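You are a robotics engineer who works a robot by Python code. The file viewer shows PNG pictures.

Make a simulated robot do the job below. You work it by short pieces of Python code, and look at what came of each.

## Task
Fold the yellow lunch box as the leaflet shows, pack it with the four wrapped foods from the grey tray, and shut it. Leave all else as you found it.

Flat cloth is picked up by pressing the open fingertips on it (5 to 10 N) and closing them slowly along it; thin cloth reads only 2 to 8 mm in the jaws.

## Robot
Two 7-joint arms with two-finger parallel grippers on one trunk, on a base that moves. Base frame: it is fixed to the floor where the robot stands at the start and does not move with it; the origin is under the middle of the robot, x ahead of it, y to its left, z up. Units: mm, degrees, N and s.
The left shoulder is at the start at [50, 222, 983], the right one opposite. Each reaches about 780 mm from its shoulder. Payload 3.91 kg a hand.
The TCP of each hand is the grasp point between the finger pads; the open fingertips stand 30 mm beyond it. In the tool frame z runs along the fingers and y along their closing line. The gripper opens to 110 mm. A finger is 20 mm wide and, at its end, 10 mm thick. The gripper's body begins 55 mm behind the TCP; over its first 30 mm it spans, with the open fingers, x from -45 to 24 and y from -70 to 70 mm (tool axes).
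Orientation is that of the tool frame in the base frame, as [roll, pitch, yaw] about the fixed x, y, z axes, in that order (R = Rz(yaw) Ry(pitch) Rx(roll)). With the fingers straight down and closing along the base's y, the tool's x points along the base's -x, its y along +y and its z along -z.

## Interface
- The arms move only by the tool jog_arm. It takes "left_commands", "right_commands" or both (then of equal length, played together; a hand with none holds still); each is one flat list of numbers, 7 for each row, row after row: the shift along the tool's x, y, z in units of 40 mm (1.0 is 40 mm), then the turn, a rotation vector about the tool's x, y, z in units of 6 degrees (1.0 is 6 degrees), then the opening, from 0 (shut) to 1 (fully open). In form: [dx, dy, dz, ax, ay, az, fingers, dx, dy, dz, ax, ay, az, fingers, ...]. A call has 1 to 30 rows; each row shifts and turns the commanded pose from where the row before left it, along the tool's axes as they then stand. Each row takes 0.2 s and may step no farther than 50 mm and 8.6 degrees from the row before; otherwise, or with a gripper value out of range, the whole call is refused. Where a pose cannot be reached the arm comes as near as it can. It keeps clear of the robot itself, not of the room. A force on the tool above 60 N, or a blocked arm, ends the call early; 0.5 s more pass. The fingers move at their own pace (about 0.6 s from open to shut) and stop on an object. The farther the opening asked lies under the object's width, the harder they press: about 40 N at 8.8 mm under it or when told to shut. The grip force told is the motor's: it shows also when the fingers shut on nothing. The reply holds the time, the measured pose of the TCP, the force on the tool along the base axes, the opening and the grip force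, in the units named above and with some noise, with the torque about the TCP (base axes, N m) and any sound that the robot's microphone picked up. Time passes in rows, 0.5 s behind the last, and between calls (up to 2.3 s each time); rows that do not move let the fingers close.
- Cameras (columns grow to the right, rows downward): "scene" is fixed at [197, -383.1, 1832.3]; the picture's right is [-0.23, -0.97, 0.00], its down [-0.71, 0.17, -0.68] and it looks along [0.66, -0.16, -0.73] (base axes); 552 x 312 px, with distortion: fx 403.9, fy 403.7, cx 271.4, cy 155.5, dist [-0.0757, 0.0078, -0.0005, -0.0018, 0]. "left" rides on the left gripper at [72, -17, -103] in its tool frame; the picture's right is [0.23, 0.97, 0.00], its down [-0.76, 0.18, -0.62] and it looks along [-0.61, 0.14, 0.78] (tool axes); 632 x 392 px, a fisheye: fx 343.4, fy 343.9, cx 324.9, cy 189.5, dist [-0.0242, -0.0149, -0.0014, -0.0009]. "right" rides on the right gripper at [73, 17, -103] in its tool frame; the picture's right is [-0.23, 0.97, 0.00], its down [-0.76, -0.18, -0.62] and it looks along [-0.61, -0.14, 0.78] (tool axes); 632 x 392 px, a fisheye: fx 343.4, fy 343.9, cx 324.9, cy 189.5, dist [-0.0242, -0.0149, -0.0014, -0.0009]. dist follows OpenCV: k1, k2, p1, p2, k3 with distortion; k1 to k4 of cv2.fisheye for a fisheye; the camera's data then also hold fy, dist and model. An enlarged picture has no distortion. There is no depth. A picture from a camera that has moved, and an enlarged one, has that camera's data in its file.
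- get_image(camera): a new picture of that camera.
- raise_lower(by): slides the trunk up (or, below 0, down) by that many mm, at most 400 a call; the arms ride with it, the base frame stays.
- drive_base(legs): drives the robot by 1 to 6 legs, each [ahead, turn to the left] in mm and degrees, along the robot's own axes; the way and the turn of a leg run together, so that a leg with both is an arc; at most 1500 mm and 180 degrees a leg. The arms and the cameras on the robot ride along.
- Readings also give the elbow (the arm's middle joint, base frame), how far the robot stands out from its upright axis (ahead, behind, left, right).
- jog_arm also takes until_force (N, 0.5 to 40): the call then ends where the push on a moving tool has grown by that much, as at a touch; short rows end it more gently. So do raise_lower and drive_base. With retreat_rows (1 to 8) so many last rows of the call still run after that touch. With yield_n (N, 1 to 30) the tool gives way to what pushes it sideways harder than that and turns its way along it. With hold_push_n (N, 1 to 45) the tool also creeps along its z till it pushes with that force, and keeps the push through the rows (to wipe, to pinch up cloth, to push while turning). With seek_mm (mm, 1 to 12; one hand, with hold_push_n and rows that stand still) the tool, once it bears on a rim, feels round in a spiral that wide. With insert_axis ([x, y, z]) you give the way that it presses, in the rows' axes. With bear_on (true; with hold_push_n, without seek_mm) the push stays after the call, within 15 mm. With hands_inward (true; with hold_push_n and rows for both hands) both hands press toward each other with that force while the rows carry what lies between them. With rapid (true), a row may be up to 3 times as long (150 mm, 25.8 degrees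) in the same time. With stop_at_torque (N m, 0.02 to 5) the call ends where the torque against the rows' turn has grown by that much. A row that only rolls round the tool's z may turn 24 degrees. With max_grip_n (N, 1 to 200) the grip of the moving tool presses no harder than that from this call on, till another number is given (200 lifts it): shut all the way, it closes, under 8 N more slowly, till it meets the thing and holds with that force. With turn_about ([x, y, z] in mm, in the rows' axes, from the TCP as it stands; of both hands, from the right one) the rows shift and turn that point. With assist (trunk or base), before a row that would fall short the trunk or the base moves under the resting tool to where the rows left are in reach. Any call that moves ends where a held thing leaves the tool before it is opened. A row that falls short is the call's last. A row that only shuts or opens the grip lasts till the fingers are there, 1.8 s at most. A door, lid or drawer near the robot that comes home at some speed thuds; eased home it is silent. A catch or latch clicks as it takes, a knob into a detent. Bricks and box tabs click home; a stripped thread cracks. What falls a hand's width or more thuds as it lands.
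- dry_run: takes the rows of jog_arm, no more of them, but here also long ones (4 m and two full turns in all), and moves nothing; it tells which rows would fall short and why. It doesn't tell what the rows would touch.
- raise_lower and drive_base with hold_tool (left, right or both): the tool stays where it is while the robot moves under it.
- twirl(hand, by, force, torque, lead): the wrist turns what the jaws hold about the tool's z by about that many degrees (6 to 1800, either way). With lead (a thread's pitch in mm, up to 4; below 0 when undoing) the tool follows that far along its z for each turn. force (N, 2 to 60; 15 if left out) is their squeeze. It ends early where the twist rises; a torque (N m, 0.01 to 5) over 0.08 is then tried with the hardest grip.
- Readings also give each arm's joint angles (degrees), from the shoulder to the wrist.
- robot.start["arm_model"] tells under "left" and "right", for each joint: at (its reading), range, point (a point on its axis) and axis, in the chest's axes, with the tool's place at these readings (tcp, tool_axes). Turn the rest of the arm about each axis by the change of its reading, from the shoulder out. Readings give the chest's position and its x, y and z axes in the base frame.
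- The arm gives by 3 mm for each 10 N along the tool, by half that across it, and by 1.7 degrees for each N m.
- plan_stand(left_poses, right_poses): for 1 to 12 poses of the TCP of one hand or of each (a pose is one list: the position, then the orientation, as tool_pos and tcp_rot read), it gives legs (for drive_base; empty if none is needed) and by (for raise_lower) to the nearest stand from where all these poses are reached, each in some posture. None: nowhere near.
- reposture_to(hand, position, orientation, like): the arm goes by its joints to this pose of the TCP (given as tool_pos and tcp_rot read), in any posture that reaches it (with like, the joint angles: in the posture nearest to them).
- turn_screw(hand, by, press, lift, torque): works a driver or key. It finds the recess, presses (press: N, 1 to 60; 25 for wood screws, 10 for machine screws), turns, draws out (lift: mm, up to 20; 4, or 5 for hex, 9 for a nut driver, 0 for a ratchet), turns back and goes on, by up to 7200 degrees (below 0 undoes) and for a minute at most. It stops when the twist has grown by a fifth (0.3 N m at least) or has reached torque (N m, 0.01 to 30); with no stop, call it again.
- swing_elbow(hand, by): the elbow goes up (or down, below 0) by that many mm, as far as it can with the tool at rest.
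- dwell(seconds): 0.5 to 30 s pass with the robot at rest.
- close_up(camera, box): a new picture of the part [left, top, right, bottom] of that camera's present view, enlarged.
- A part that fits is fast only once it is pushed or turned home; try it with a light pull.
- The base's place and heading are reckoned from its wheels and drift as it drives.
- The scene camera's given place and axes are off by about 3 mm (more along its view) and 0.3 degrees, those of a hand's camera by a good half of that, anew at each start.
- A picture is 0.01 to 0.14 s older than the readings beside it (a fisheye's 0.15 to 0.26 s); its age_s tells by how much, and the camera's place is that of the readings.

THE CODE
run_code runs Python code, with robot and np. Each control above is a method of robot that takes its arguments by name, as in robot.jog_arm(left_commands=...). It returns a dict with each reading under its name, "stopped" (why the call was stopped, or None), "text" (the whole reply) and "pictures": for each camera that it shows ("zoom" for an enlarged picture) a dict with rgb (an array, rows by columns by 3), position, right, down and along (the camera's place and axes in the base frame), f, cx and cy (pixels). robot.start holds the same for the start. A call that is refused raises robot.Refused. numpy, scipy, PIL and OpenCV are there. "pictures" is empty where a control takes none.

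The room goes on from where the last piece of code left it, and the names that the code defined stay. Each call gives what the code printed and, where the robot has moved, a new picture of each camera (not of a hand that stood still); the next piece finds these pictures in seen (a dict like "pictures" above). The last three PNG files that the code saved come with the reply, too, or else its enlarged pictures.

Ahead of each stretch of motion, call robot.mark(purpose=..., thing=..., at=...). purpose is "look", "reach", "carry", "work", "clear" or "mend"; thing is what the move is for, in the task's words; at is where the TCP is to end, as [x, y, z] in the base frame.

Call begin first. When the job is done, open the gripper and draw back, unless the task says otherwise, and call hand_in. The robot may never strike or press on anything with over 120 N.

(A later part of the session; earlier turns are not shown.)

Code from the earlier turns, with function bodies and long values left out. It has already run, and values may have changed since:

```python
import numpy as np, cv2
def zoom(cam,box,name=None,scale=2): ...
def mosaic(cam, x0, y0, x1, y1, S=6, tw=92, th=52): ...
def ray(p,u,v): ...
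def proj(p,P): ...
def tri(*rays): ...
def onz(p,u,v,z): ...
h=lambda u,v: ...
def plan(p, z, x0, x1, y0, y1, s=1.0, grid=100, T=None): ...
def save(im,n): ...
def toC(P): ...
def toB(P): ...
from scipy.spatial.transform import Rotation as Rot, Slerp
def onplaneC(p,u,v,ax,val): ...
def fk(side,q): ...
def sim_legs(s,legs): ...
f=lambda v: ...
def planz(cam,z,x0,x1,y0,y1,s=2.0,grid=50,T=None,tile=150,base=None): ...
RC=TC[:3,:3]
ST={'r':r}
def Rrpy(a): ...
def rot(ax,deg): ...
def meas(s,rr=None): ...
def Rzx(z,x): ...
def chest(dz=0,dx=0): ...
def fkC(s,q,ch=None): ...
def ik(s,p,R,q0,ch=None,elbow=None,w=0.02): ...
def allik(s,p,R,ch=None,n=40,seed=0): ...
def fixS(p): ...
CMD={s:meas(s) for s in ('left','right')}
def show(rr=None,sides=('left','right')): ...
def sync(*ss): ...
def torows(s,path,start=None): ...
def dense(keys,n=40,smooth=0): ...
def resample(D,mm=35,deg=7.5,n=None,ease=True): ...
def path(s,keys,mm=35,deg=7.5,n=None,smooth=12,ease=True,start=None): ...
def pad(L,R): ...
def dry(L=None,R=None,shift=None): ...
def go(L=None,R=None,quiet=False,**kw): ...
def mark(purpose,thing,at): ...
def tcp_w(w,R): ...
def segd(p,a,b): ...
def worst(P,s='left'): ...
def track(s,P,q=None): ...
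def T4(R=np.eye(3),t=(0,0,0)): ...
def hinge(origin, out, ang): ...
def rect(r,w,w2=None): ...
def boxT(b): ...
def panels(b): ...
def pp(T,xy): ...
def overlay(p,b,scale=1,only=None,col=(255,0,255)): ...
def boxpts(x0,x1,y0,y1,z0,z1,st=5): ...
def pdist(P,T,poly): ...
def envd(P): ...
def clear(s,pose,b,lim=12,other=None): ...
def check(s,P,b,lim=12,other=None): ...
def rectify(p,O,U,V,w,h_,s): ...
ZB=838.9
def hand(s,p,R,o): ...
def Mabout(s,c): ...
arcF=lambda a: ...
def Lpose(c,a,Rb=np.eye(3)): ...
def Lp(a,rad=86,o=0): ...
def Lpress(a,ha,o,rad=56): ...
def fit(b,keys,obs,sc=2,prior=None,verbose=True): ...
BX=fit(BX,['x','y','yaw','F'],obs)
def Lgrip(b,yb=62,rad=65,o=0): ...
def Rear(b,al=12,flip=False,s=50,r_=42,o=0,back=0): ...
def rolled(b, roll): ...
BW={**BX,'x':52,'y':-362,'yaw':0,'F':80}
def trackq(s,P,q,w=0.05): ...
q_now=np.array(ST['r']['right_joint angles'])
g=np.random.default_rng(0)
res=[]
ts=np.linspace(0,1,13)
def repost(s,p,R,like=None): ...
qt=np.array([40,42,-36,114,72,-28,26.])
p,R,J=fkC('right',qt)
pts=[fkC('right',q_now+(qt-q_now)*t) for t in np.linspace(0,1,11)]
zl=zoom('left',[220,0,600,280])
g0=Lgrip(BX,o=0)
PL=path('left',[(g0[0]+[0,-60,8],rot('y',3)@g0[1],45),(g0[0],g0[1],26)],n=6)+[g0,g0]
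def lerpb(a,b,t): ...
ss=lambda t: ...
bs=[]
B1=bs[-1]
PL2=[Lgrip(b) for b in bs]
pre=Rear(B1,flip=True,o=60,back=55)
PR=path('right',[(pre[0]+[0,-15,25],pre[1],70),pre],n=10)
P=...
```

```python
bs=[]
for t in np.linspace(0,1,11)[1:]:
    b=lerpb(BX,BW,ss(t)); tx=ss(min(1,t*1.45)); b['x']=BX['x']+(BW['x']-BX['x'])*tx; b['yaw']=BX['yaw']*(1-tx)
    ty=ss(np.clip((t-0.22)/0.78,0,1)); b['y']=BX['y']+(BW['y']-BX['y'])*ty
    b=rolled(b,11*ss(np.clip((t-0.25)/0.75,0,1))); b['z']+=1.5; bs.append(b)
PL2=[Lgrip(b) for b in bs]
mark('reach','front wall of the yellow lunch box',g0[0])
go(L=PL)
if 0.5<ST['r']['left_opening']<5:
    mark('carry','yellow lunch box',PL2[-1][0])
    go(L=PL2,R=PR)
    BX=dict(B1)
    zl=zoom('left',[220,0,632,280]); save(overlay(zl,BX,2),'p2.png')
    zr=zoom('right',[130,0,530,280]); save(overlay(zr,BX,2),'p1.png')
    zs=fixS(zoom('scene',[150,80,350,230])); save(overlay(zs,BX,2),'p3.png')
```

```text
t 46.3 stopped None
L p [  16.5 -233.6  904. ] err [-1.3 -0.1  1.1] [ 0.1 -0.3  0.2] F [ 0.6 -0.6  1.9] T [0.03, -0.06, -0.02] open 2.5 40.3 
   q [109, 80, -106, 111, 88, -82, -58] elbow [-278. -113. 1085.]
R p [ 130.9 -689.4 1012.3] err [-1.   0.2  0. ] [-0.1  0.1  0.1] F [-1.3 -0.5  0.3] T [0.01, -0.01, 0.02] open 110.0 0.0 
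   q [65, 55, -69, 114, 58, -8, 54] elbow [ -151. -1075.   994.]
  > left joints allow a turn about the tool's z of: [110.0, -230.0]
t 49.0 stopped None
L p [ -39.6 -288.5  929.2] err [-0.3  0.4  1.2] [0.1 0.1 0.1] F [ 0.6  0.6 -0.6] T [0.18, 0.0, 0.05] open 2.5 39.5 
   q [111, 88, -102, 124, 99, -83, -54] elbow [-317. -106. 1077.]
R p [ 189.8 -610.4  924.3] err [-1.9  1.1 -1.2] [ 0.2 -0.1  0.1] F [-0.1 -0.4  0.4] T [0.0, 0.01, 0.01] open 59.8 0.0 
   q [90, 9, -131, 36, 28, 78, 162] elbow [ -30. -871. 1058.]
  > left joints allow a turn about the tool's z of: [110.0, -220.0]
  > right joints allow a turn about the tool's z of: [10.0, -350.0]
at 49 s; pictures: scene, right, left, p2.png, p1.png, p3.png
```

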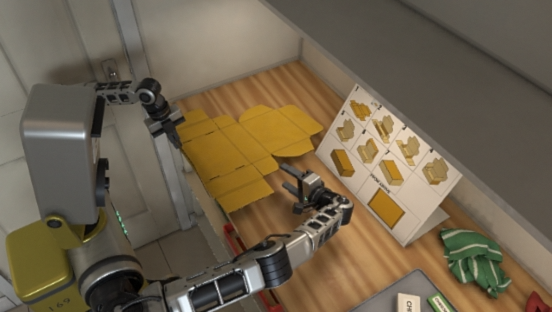

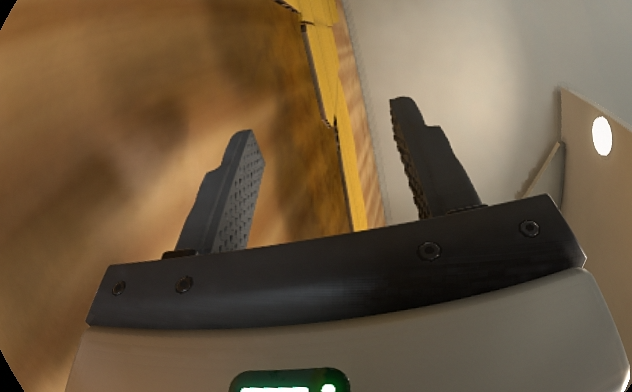

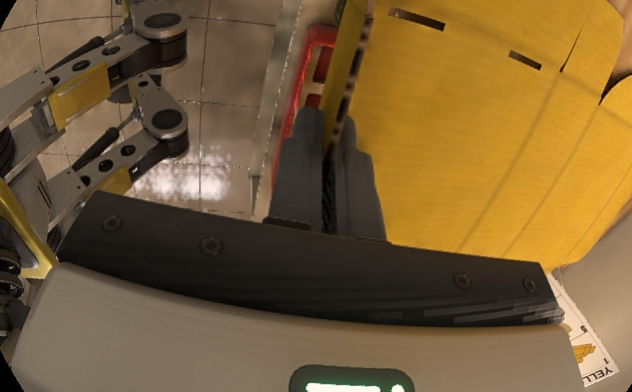

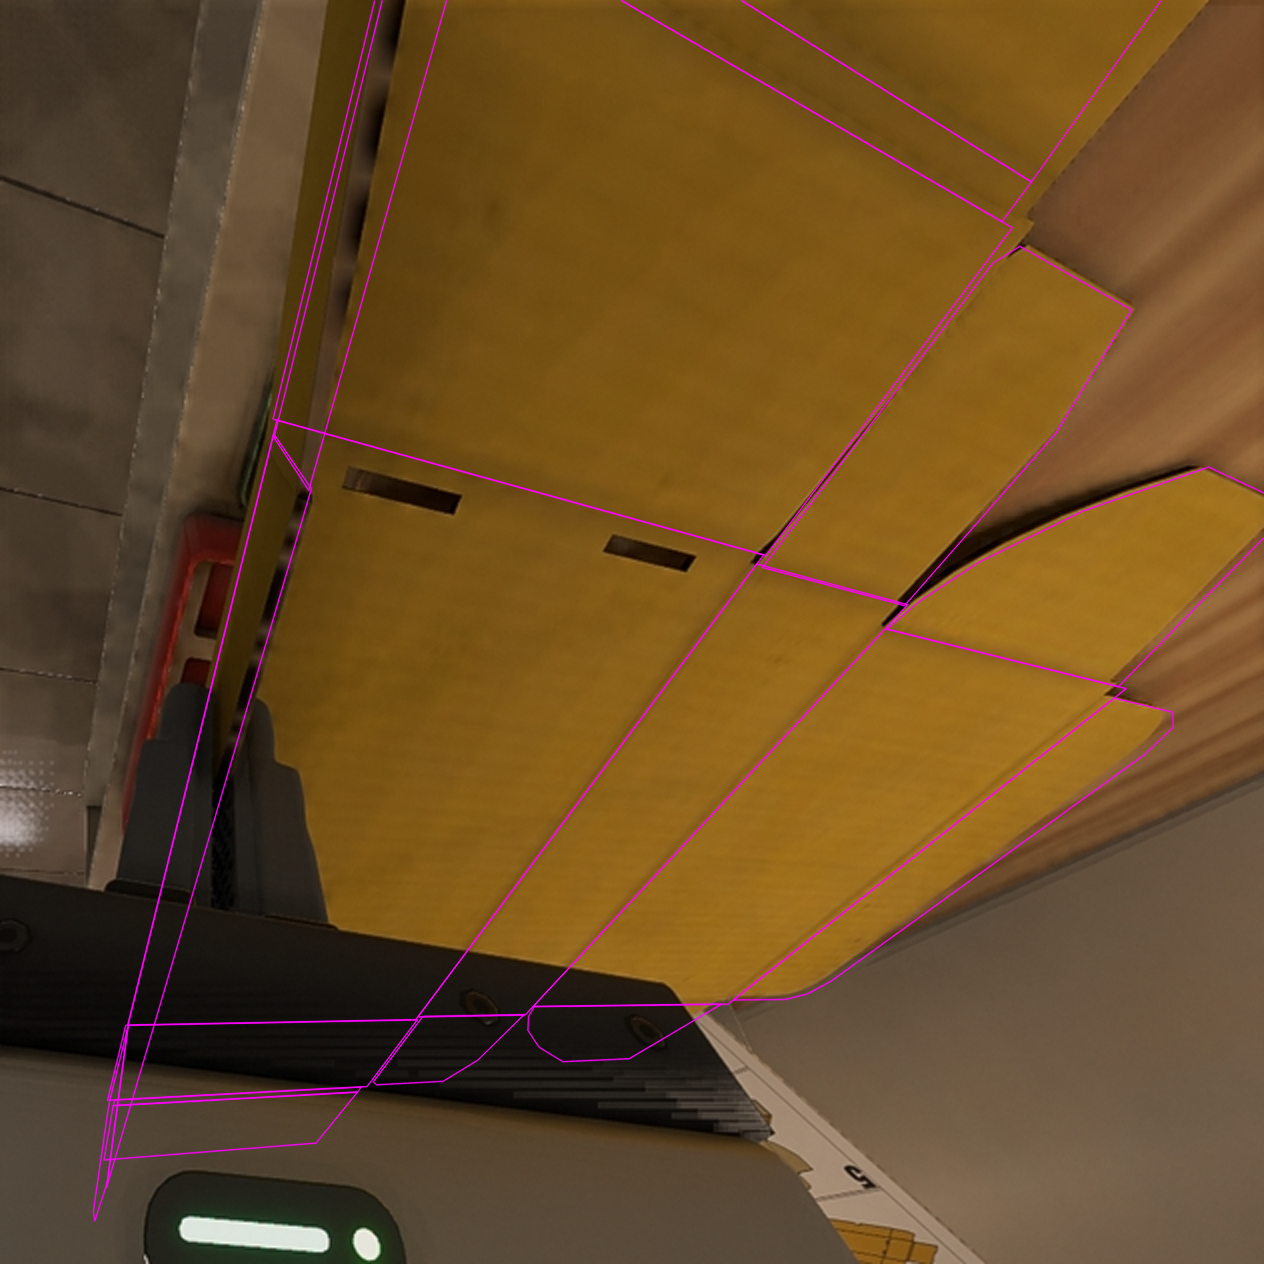

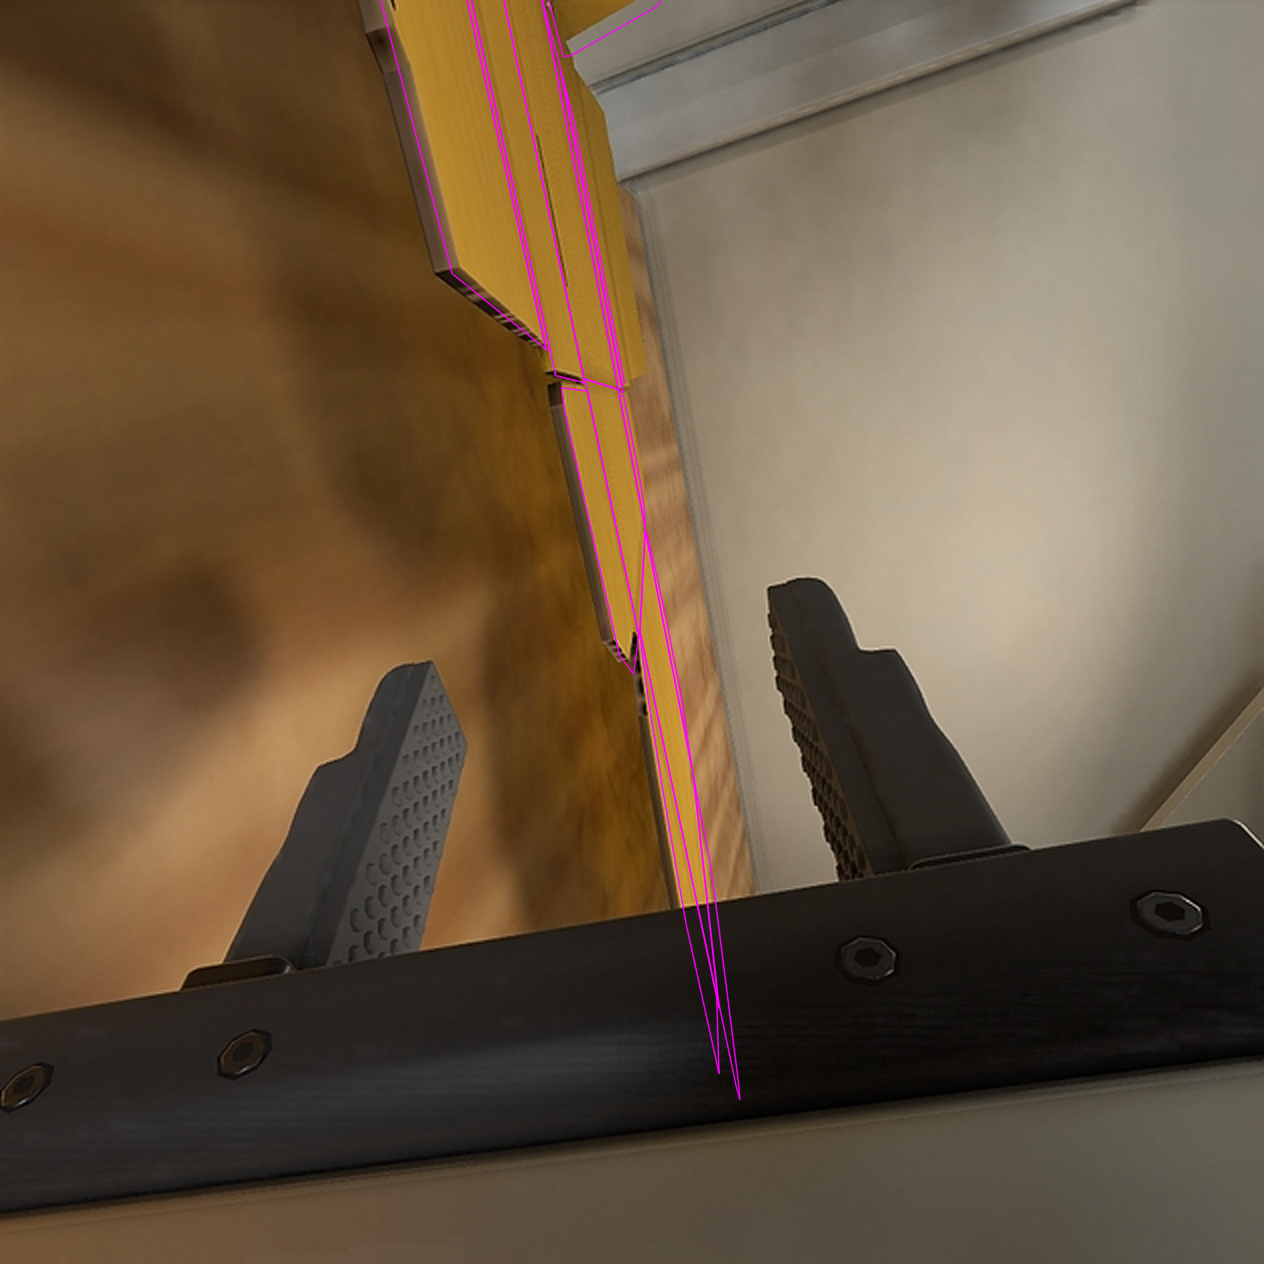

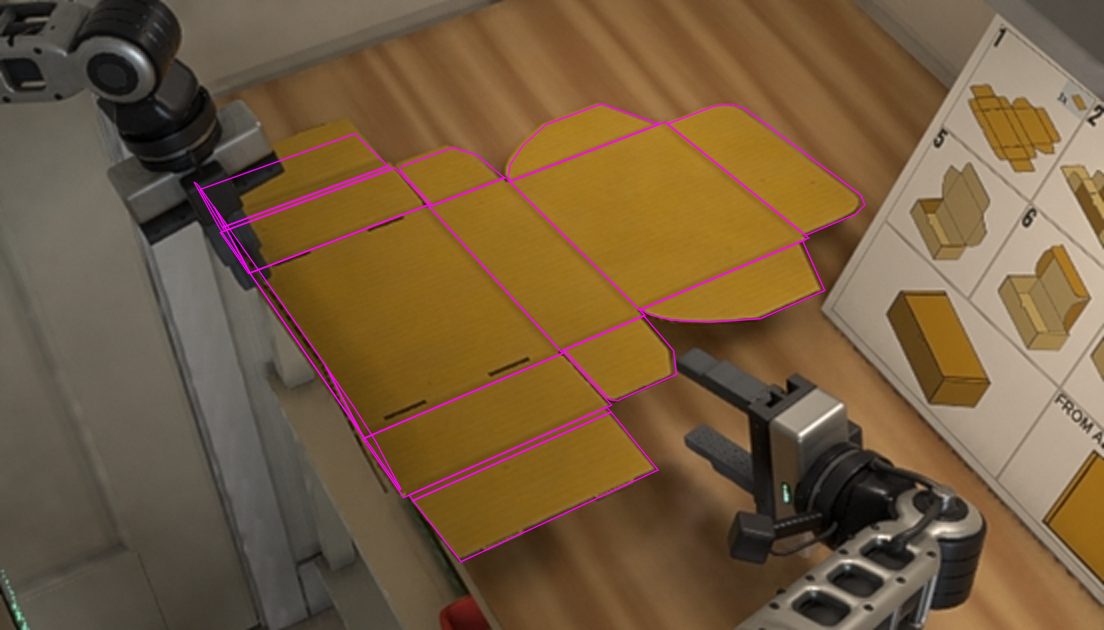

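```python
obs=[(zr,(452,268),'iR',(71.5,74),1.4),(zr,(562,405),'eBR',(75,7),1.4),(zr,(612,640),'eBR',(75,56),1.4),(zr,(552,368),'sR',(73.5,81),1.4),
(zl,(752,563),'base',(80,121.5),1.4),(zl,(884,626),'lid',(1,113),1.4),(zl,(456,514),'base',(-25,114.7),1.4),(zl,(343,489),'base',(-58.5,114.7),1.4)]
b1=fit(BX,['x','y','z','yaw','roll','sR'],obs); print({k:round(BX[k],1) for k in ('x','y','z','yaw','roll')})
b2=fit(BX,['x','y','z'],obs[:4]); b3=fit(BX,['x','y','z'],obs[4:])
```

```text
{'x': 50.8, 'y': -362.2, 'z': 875.4, 'yaw': -0.0, 'roll': -10.9, 'sR': 0.3} rms 0.58 max 2.0
{'x': 52.0, 'y': np.float64(-362.0), 'z': np.float64(877.0), 'yaw': 0.0, 'roll': np.float64(-11.0)}
{'x': 50.5, 'y': -355.2, 'z': 873.1} rms 0.2 max 0.4
{'x': 52.4, 'y': -362.8, 'z': 874.2} rms 0.28 max 0.6
at 49 s; pictures: none, as the robot has not moved
```

```python
def real(b): return {**b,'x':b['x']-1,'z':b['z']-2}
def st(a): return {**B1,'B':a,'z':B1['z']+5*np.clip(a/40,0,1),'F':80-10*np.clip((a-85)/45,0,1),'eBR':-14*np.clip((a-85)/55,0,1)}
gR=Rear(real(B1),flip=True,s=46)
PR=path('right',[(gR[0],gR[1],24)],n=4)+[gR,gR]
check('right',PR[:4],real(B1),6)
As=[3,9]+list(np.linspace(16.5,120,15))+[125]
PRr=[Rear(real(st(a)),flip=True,s=46) for a in As]; PLr=[Lgrip(st(a)) for a in As]
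t=dry(L=[Lgrip(B1)]*6+PLr,R=PR+PRr)
if t.startswith('every'):
    mark('reach','back wall of the yellow lunch box',gR[0]); go(R=PR)
    if 0.5<ST['r']['right_opening']<5:
        mark('work','back wall of the yellow lunch box',PRr[-1][0]); go(L=PLr,R=PRr)
        BX=real(st(125))
        zs=fixS(zoom('scene',[130,70,330,220])); save(overlay(zs,BX,2),'p3.png')
```

```text
dry: every row is in reach
t 50.9 stopped None
L p [ -39.4 -288.6  929. ] err [-0.1  0.3  1. ] [0.1 0.1 0.1] F [ 0.1  0.4 -0.7] T [0.19, -0.01, -0.01] open 2.5 39.8 
   q [111, 88, -102, 124, 99, -83, -54] elbow [-317. -106. 1077.]
R p [ 178.6 -554.2  911.3] err [-0.6  0.6 -1.2] [ 0.2 -0.1  0.1] F [-0.3  0.5  1.2] T [-0.01, 0.09, 0.03] open 1.8 40.2 
   q [88, 4, -129, 35, 28, 73, 162] elbow [ -32. -846. 1047.]
  > right joints allow a turn about the tool's z of: [10.0, -350.0]
t 54.9 stopped None
L p [ -49.  -288.6  930.4] err [ 0.   0.8 -0.2] [ 0.3 -0.2  0.2] F [ 1.3 -1.6 -0.8] T [0.33, -0.04, 0.07] open 2.5 40.0 
   q [111, 95, -101, 132, 92, -77, -52] elbow [-354. -103. 1060.]
R p [ 114.5 -542.4  964.3] err [0.3 2.1 0.7] [0.3 0.2 0.3] F [-0.5  2.5  1.1] T [0.04, 0.25, -0.05] open 2.4 39.6 
   q [103, 23, -113, 83, -10, 34, 66] elbow [ -46. -935. 1121.]
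  > left joints allow a turn about the tool's z of: [120.0, -220.0]
  > right joints allow a turn about the tool's z of: [140.0, -270.0]
at 55 s; pictures: scene, right, left, p3.png
```

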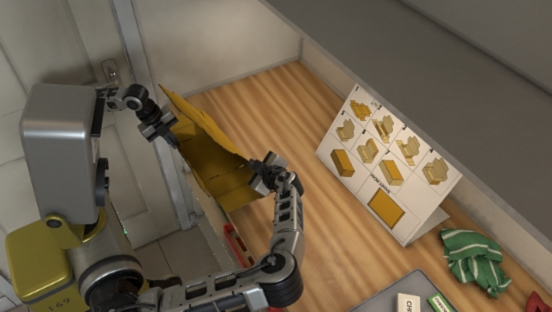

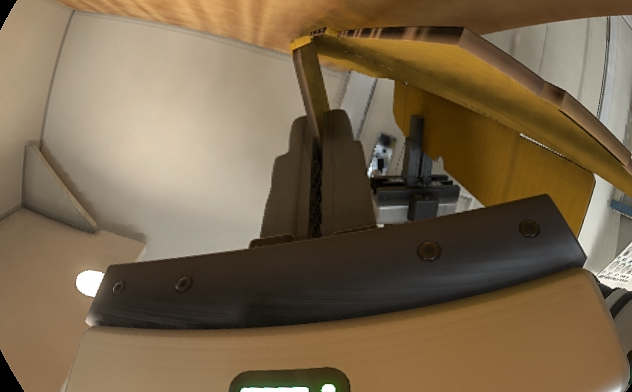

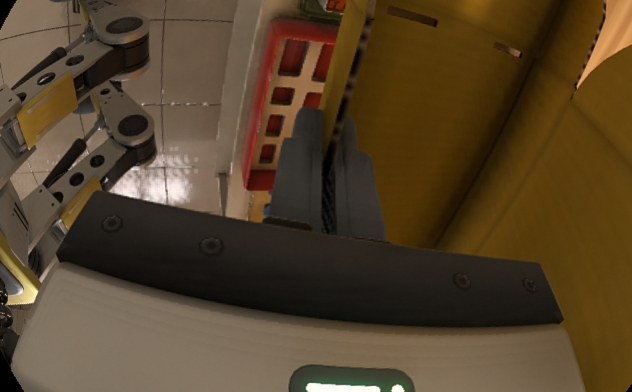

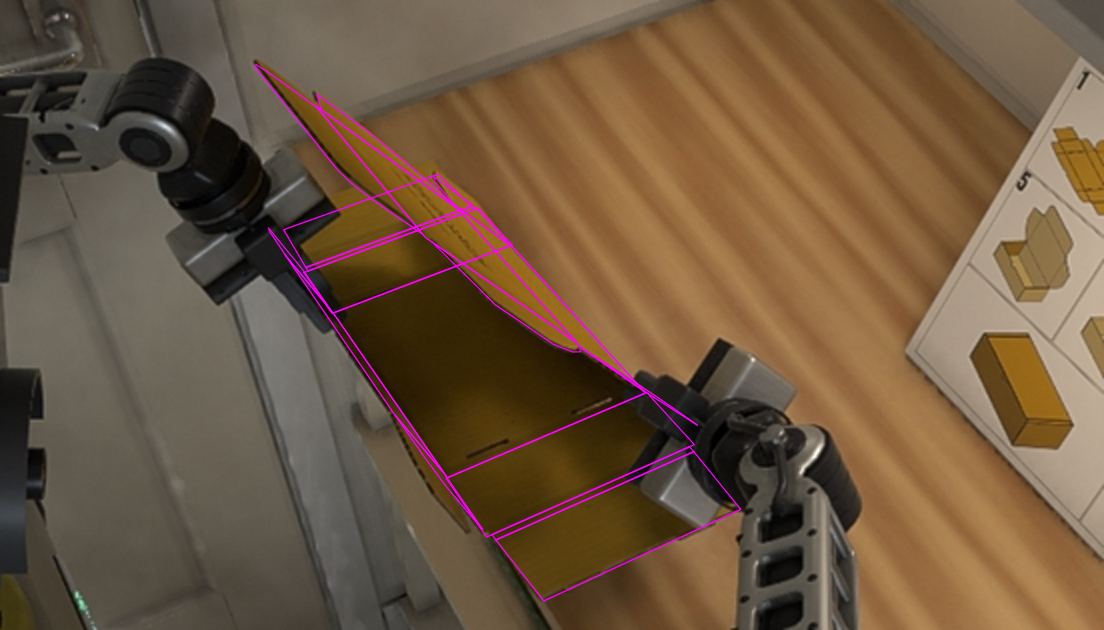

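```python
As=[129,134,138,140.5]
PRr=[Rear(real(st(a)),flip=True,s=46) for a in As]; PLr=[Lgrip(st(a)) for a in As]
mark('work','back wall of the yellow lunch box',PRr[-1][0]); go(L=PLr+[PLr[-1]]*3,R=PRr+[PRr[-1]]*3)
BX=real(st(140.5)); T=panels(BX)['B'][0]; print(Mabout('right',T[:3,3]), np.array(Mabout('right',T[:3,3]))@T[:3,1]*100)
zs=fixS(zoom('scene',[130,70,330,220])); save(overlay(zs,BX,2),'p3.png')
zl=zoom('left',[300,0,632,280]); save(overlay(zl,BX,2),'p2.png')
```

```text
t 56.3 stopped None
L p [ -49.8 -287.4  930. ] err [ 0.4  2.1 -0.2] [ 0.5 -0.4  0. ] F [ 2.2 -2.4 -2.5] T [0.48, -0.25, 0.1] open 2.5 39.9 
   q [111, 96, -101, 133, 91, -76, -52] elbow [-360. -102. 1056.]
R p [ 104.3 -542.5  962.8] err [-1.1  1.5  1.8] [ 0.6  1.1 -0.2] F [-1.6  3.1  2.5] T [0.26, 0.62, -0.06] open 2.3 39.9 
   q [104, 24, -113, 87, -16, 30, 58] elbow [ -53. -939. 1126.]
  > left joints allow a turn about the tool's z of: [120.0, -220.0]
  > right joints allow a turn about the tool's z of: [160.0, -260.0]
[-0.446, 0.555, -0.437] 62.81866177930036
at 56 s; pictures: scene, right, p3.png, p2.png
```

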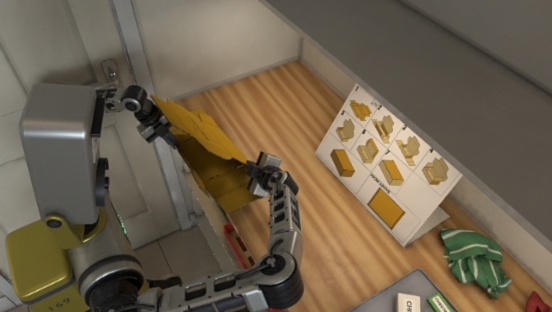

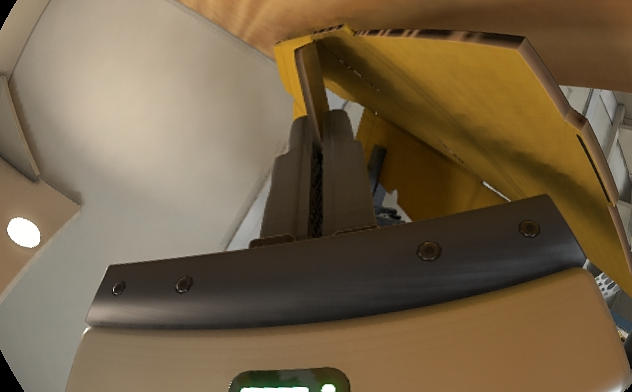

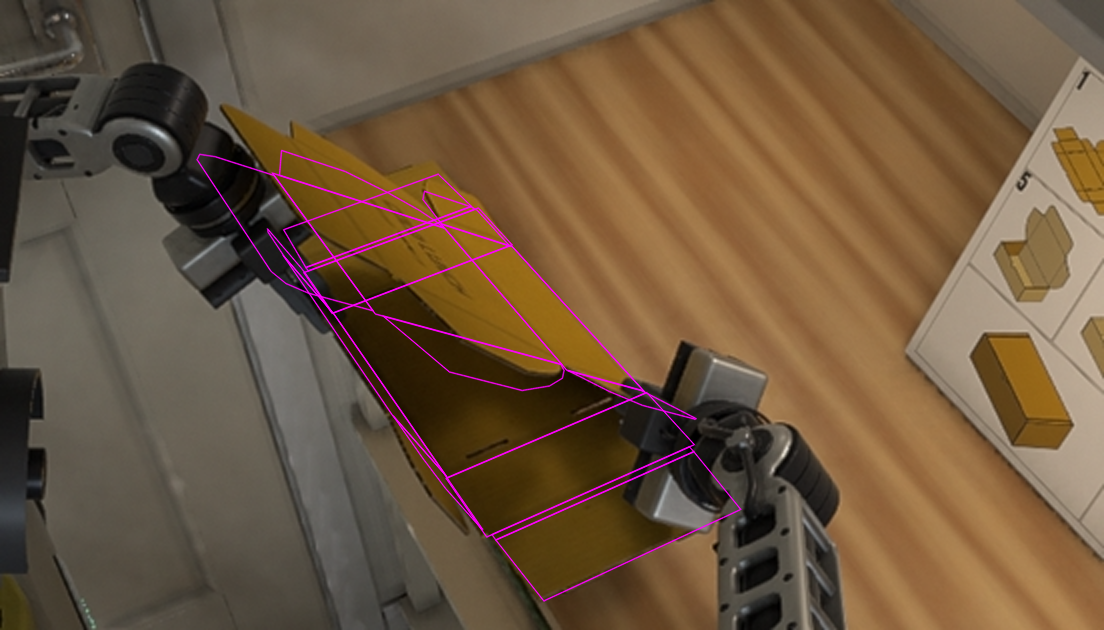

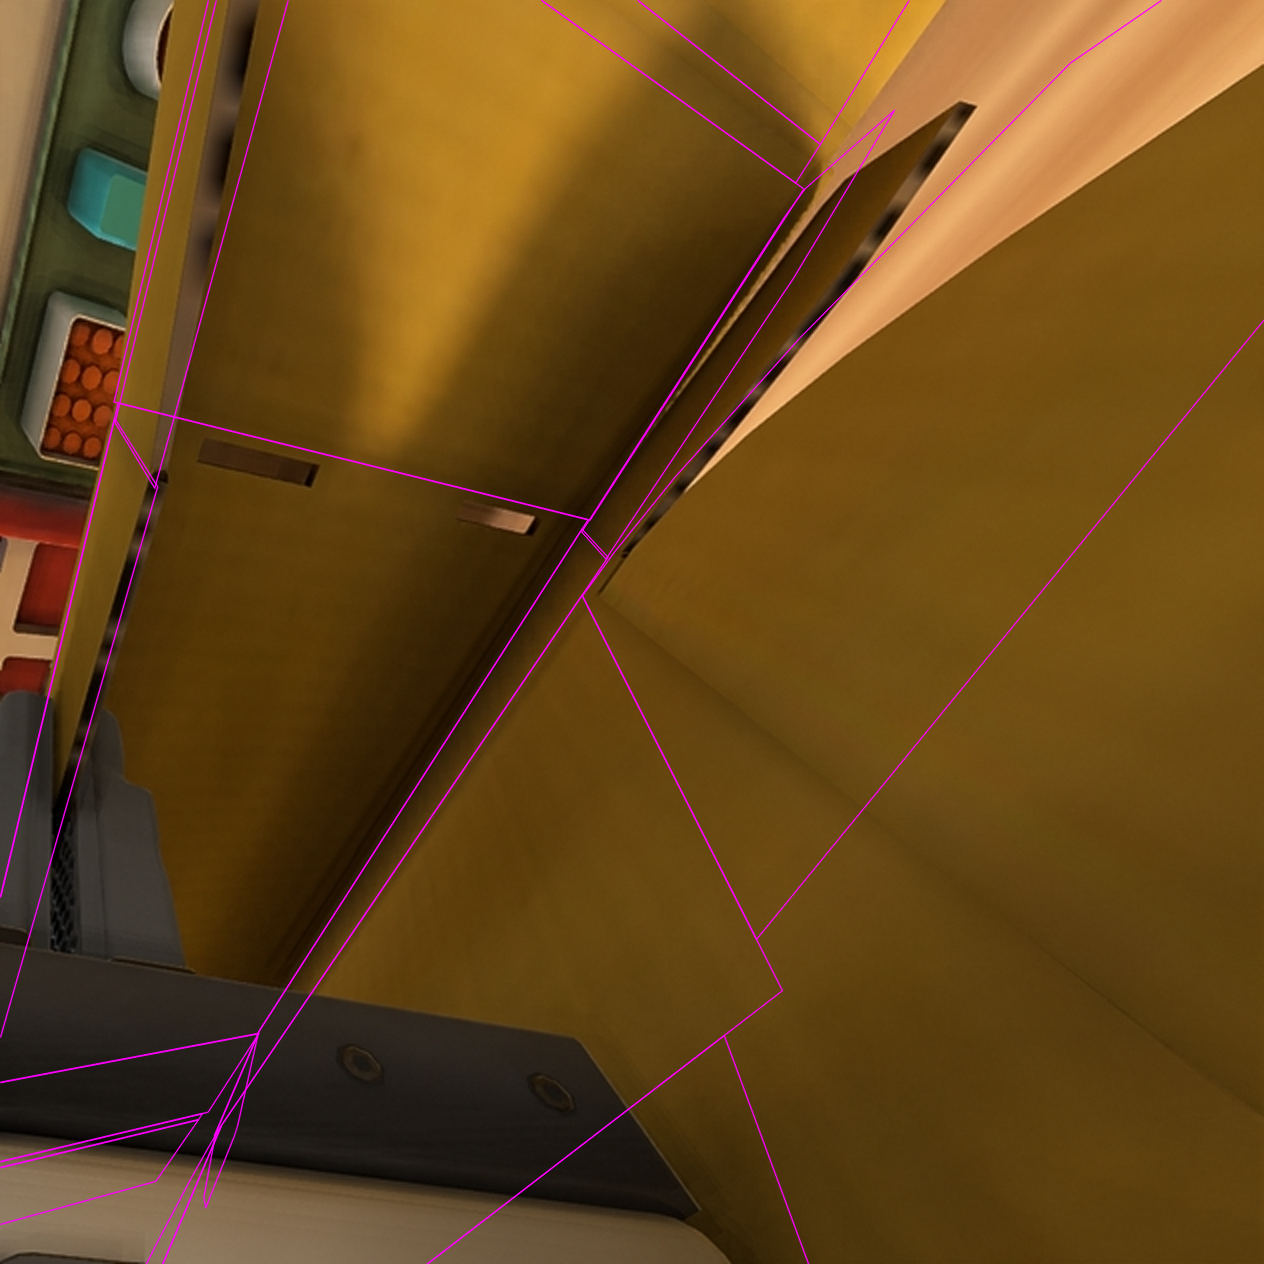

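```python
S0=st(140.5); S1={**S0,'B':80,'eBR':0,'F':90,'x':92,'y':-480,'z':S0['z']-2}
ts_=[ss(t) for t in np.linspace(0,1,13)[1:]]
bs=[lerpb(S0,S1,t) for t in ts_]
PLr=[Lgrip(b) for b in bs]; PRr=[Rear(real(b),flip=True,s=46) for b in bs]
S2={**S1,'B':76}
rel=[Rear(real(S1),flip=True,s=46,o=30),Rear(real(S2),flip=True,s=46,o=44,back=8),Rear(real(S2),flip=True,s=46,o=44,back=30),Rear(real(S2),flip=True,s=46,o=44,back=45)]
check('right',PRr+rel,None,15); print(worst(PLr))
t=dry(L=PLr,R=PRr+rel)
if t.startswith('every'):
    mark('work','back wall of the yellow lunch box',CMD['right'][0]); ST['r']=robot.dwell(seconds=1.5)
    mark('carry','yellow lunch box',PRr[-1][0]); go(L=PLr,R=PRr)
    mark('clear','back wall of the yellow lunch box',rel[-1][0]); go(R=rel)
    BL=dict(S1); BX=real(S2)
    zs=fixS(zoom('scene',[150,70,350,250])); save(overlay(zs,BX,2),'p3.png')
    zl=zoom('left',[300,0,632,280]); save(overlay(zl,BX,2),'p2.png')
```

```text
(-105, 77)
dry: every row is in reach
t 60.8 stopped None
L p [  13.2 -406.4  931.4] err [ 1.2  0.3 -0.6] [ 0.2 -0.2  0.1] F [ 0.5 -2.   0.8] T [0.13, -0.1, -0.12] open 2.5 40.5 
   q [112, 58, -107, 113, 108, -79, -39] elbow [-179. -159. 1127.]
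R p [ 179.9 -664.4  961.3] err [ 0.5 -0.7 -0.8] [0.3 0.2 0.1] F [-1.6  2.6 -1.1] T [0.01, 0.1, 0.06] open 2.0 39.9 
   q [102, 29, -120, 65, 4, 57, 95] elbow [ -60. -970. 1111.]
  > left joints allow a turn about the tool's z of: [130.0, -220.0]
  > right joints allow a turn about the tool's z of: [90.0, -290.0]
t 62.3 stopped None
L p [  12.8 -406.   931.2] err [ 0.8  0.7 -0.8] [0.2 0.  0.3] F [-0.5  0.   0.2] T [0.19, -0.03, -0.04] open 2.5 39.8 
   q [112, 58, -107, 113, 108, -79, -39] elbow [-179. -159. 1127.]
R p [ 184.1 -703.8  979.3] err [-0.8  1.5  0.5] [ 0.2 -0.3 -0.1] F [0.3 0.6 0.6] T [0.01, 0.03, 0.0] open 44.1 0.0 
   q [104, 32, -121, 63, 4, 64, 98] elbow [ -65. -983. 1118.]
  > right joints allow a turn about the tool's z of: [80.0, -300.0]
at 62 s; pictures: scene, right, left, p3.png, p2.png
```

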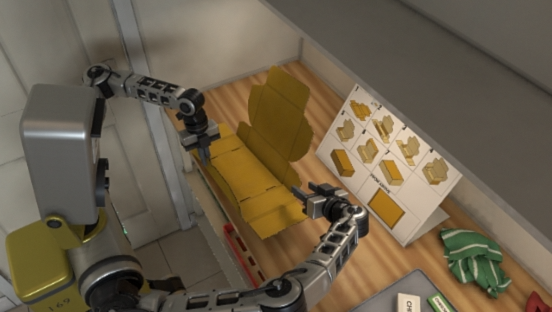

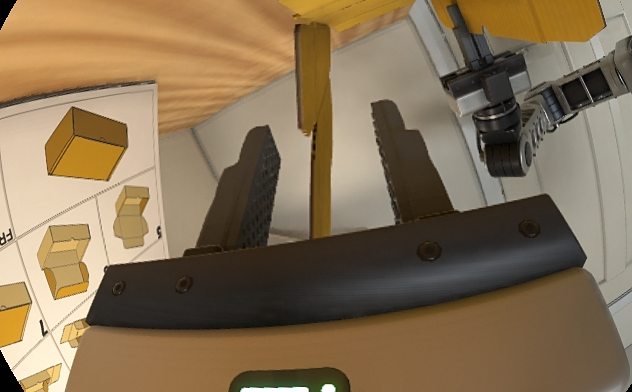

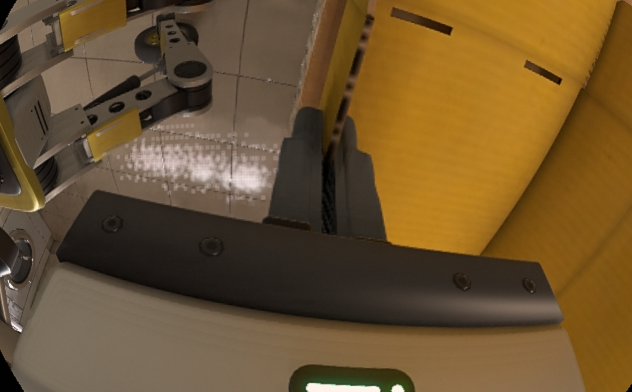

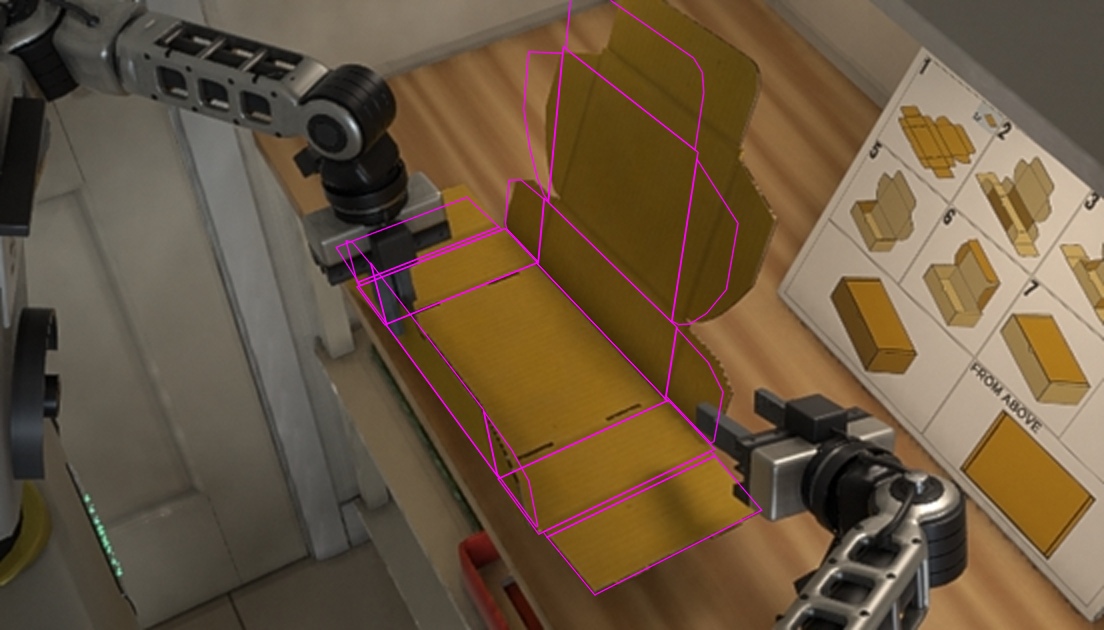

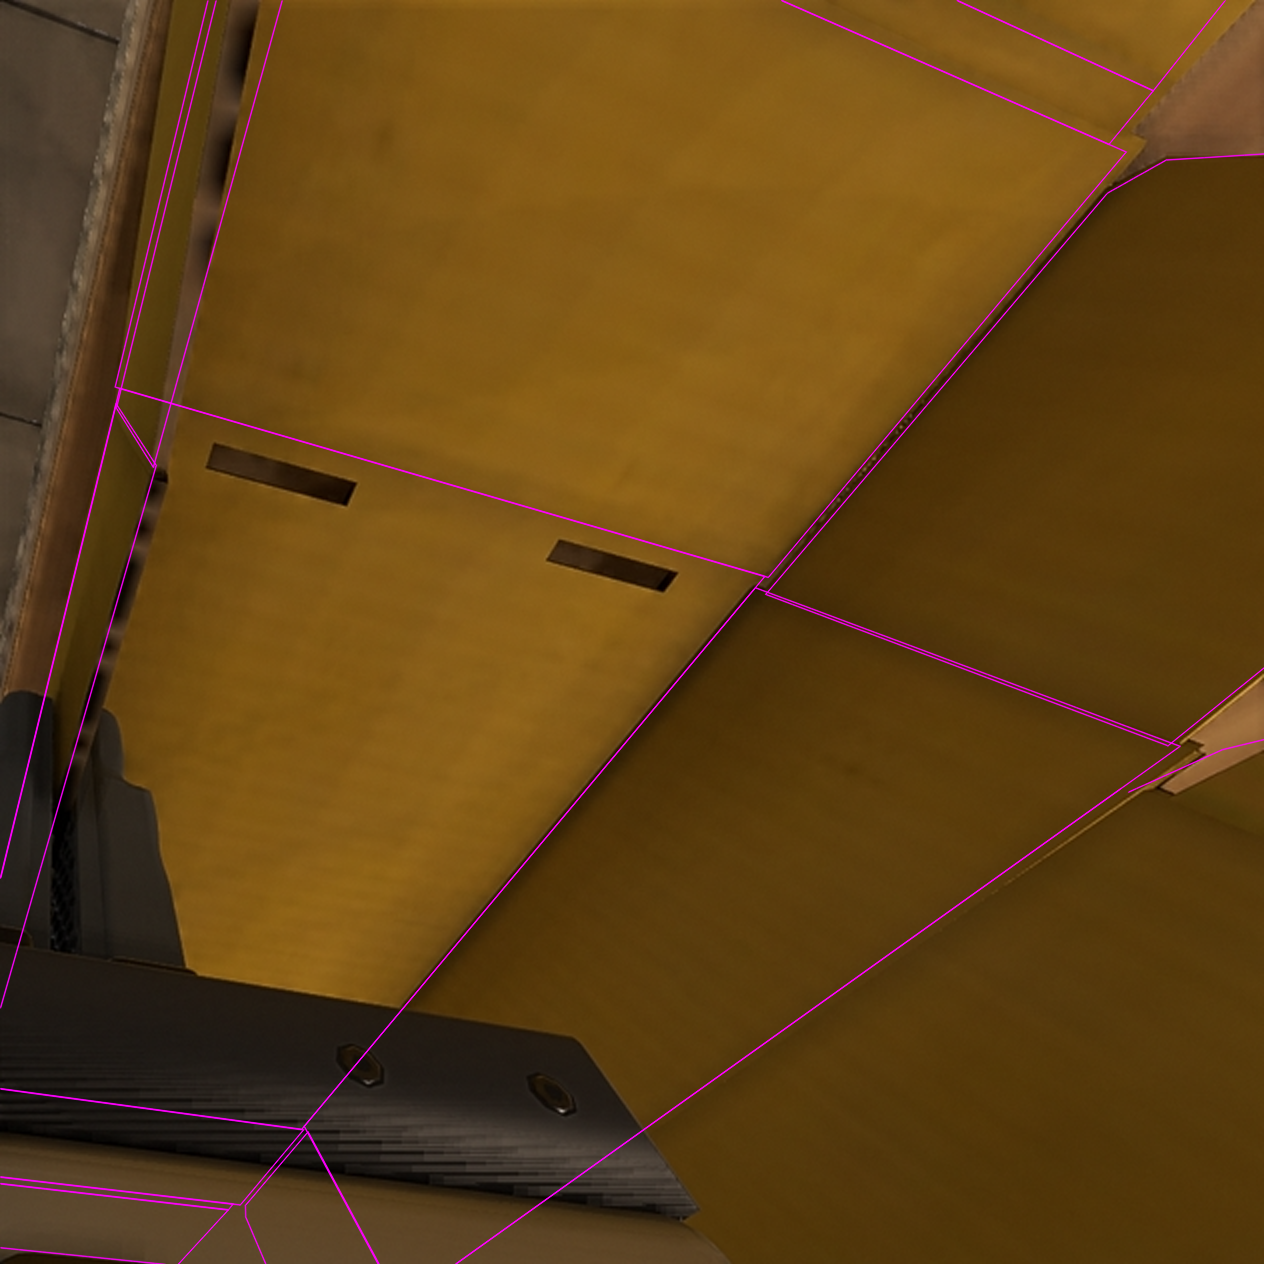

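```python
zr=zoom('right',[230,0,430,200]); zr['sc']=2
obs=[(zl,(1160,788),'lid',(0,113),1.4),(zl,(1203,745),'B',(72.5,121.5),1.4),(zl,(206,468),'base',(-58.5,114.7),1.4),(zl,(668,591),'base',(58.5,114.7),1.4),
(zs,(777,217),'dR',(64.5,126)),(zs,(741,152),'lid',(155.5,-113)),(zs,(603,52),'lid',(155.5,113)),(zs,(553,72),'dL',(64.5,-126)),(zs,(687,322),'lid',(0,-113)),(zs,(595,592),'iR',(71.5,-74))]
b=fit({**BX,'lid':-10},['x','y','z','pitch','B','lid'],obs)
save(overlay(zr,b,2),'p1.png'); save(overlay(zs,b,2),'p3.png')
```

```text
{'x': 91.2, 'y': -480.4, 'z': 878.0, 'pitch': 2.8, 'B': 67.0, 'lid': 2.6} rms 3.56 max 11.9
at 62 s; pictures: p1.png, p3.png
```

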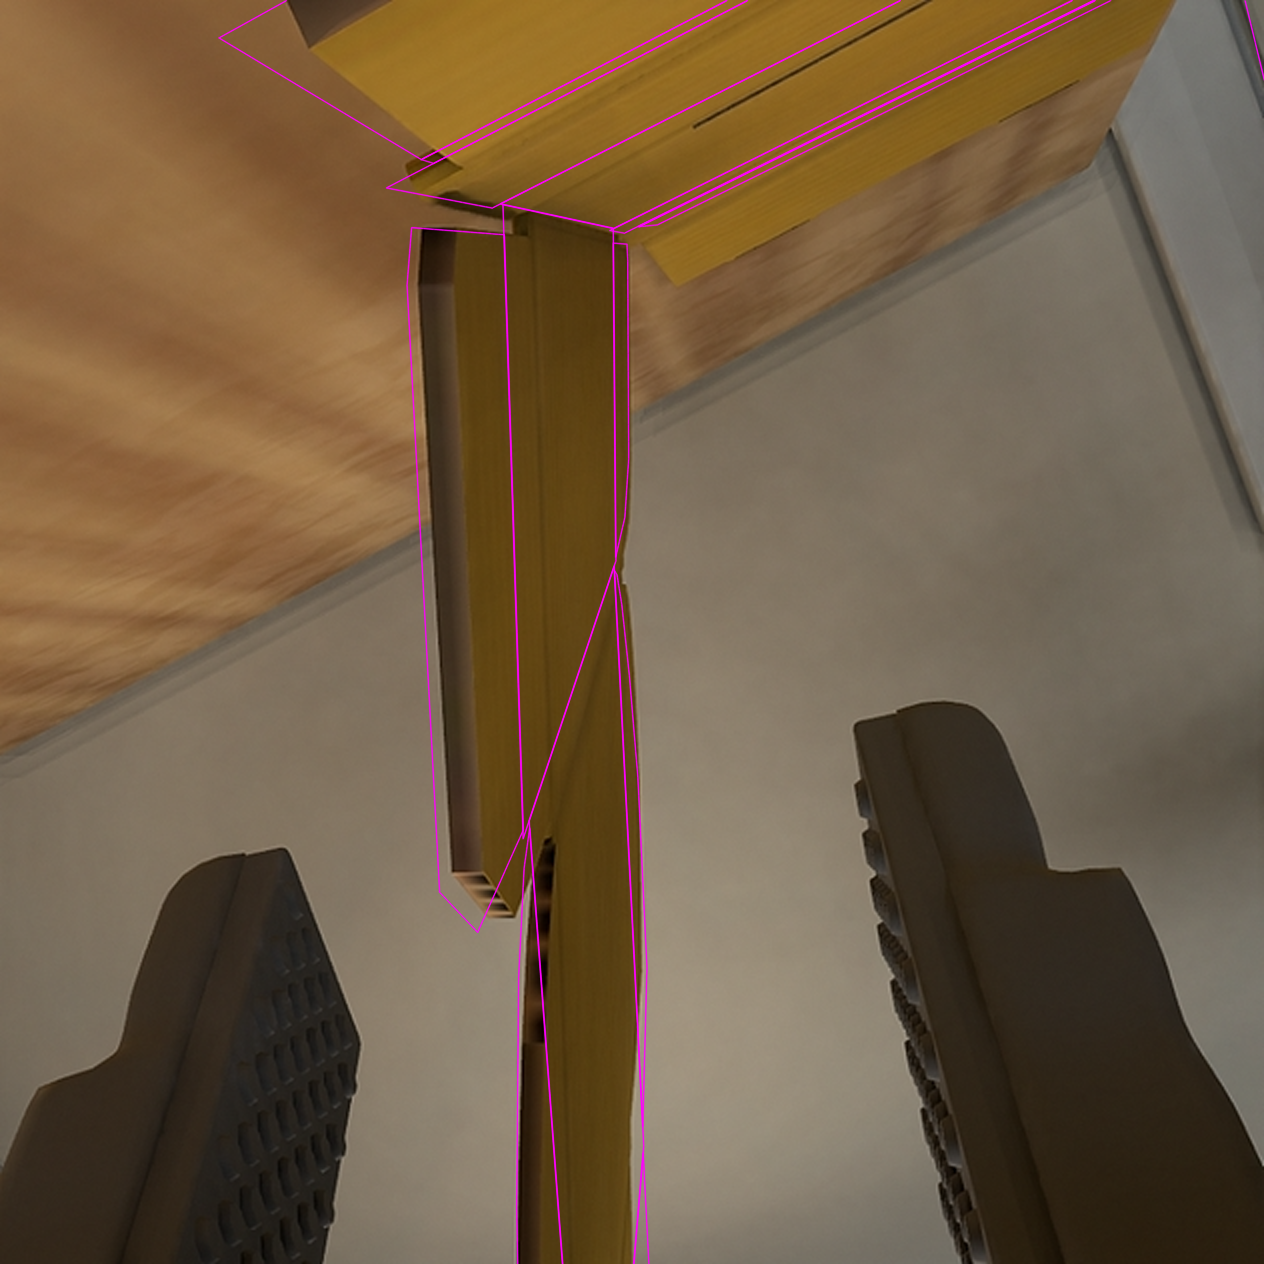

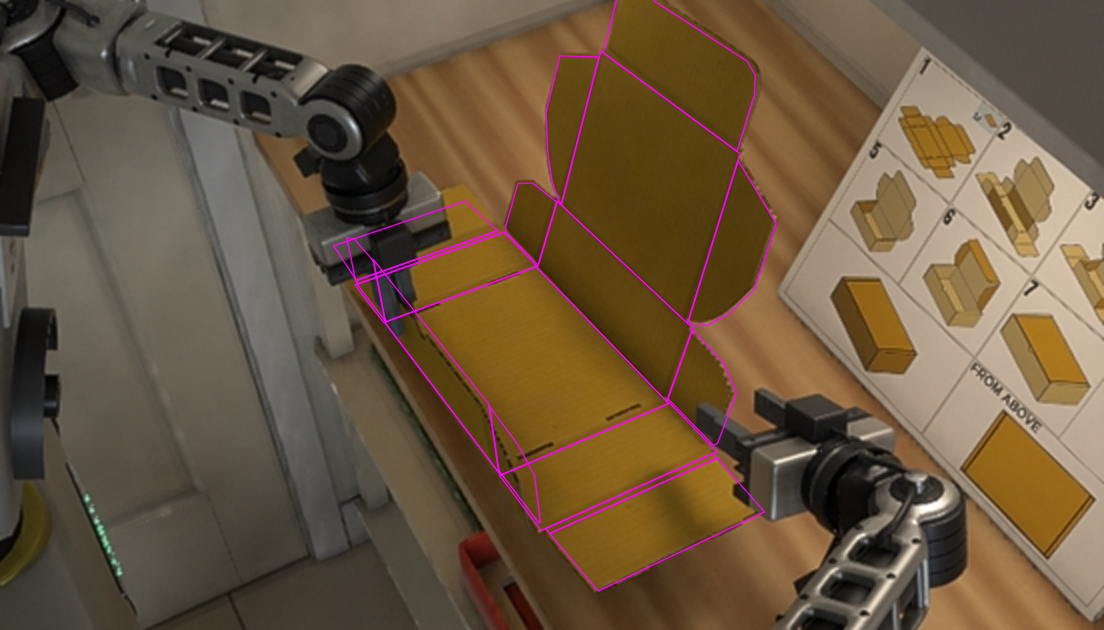

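```python
obs=[(zl,(1160,788),'lid',(0,113),1.4),(zl,(206,468),'base',(-58.5,114.7),1.4),(zl,(668,591),'base',(58.5,114.7),1.4),
(zs,(777,217),'dR',(64.5,126)),(zs,(741,152),'lid',(155.5,-113)),(zs,(603,52),'lid',(155.5,113)),(zs,(687,322),'lid',(0,-113)),(zs,(595,592),'iR',(71.5,-74)),
(zr,(455,284),'eBR',(75,7),1.4),(zr,(480,871),'eBR',(75,56),1.4),(zr,(515,916),'eBR',(50,68.3),1.4),(zr,(310,48),'iR',(71.5,74),1.4),(zr,(544,1043),'dR',(64.5,68),1.4),(zr,(555,838),'lid',(0,-113),1.4),(zr,(695,127),'base',(58.5,-117),1.4)]
b=fit({**BX,'lid':-5},['x','y','z','roll','pitch','B','lid','eBR','sR'],obs)
save(overlay(zr,b,2),'p1.png')
print(np.round(panels(b)['F'][0][:3,3],1),np.round(panels(real(BL))['F'][0][:3,3],1))
```

```text
{'x': 89.5, 'y': -474.1, 'z': 876.4, 'roll': -9.6, 'pitch': 3.2, 'B': 67.4, 'lid': 1.0, 'eBR': 2.2, 'sR': 1.7} rms 8.22 max 44.0
[   9.6 -474.1  880.8] [  11. -480.  878.]
at 62 s; pictures: p1.png
```

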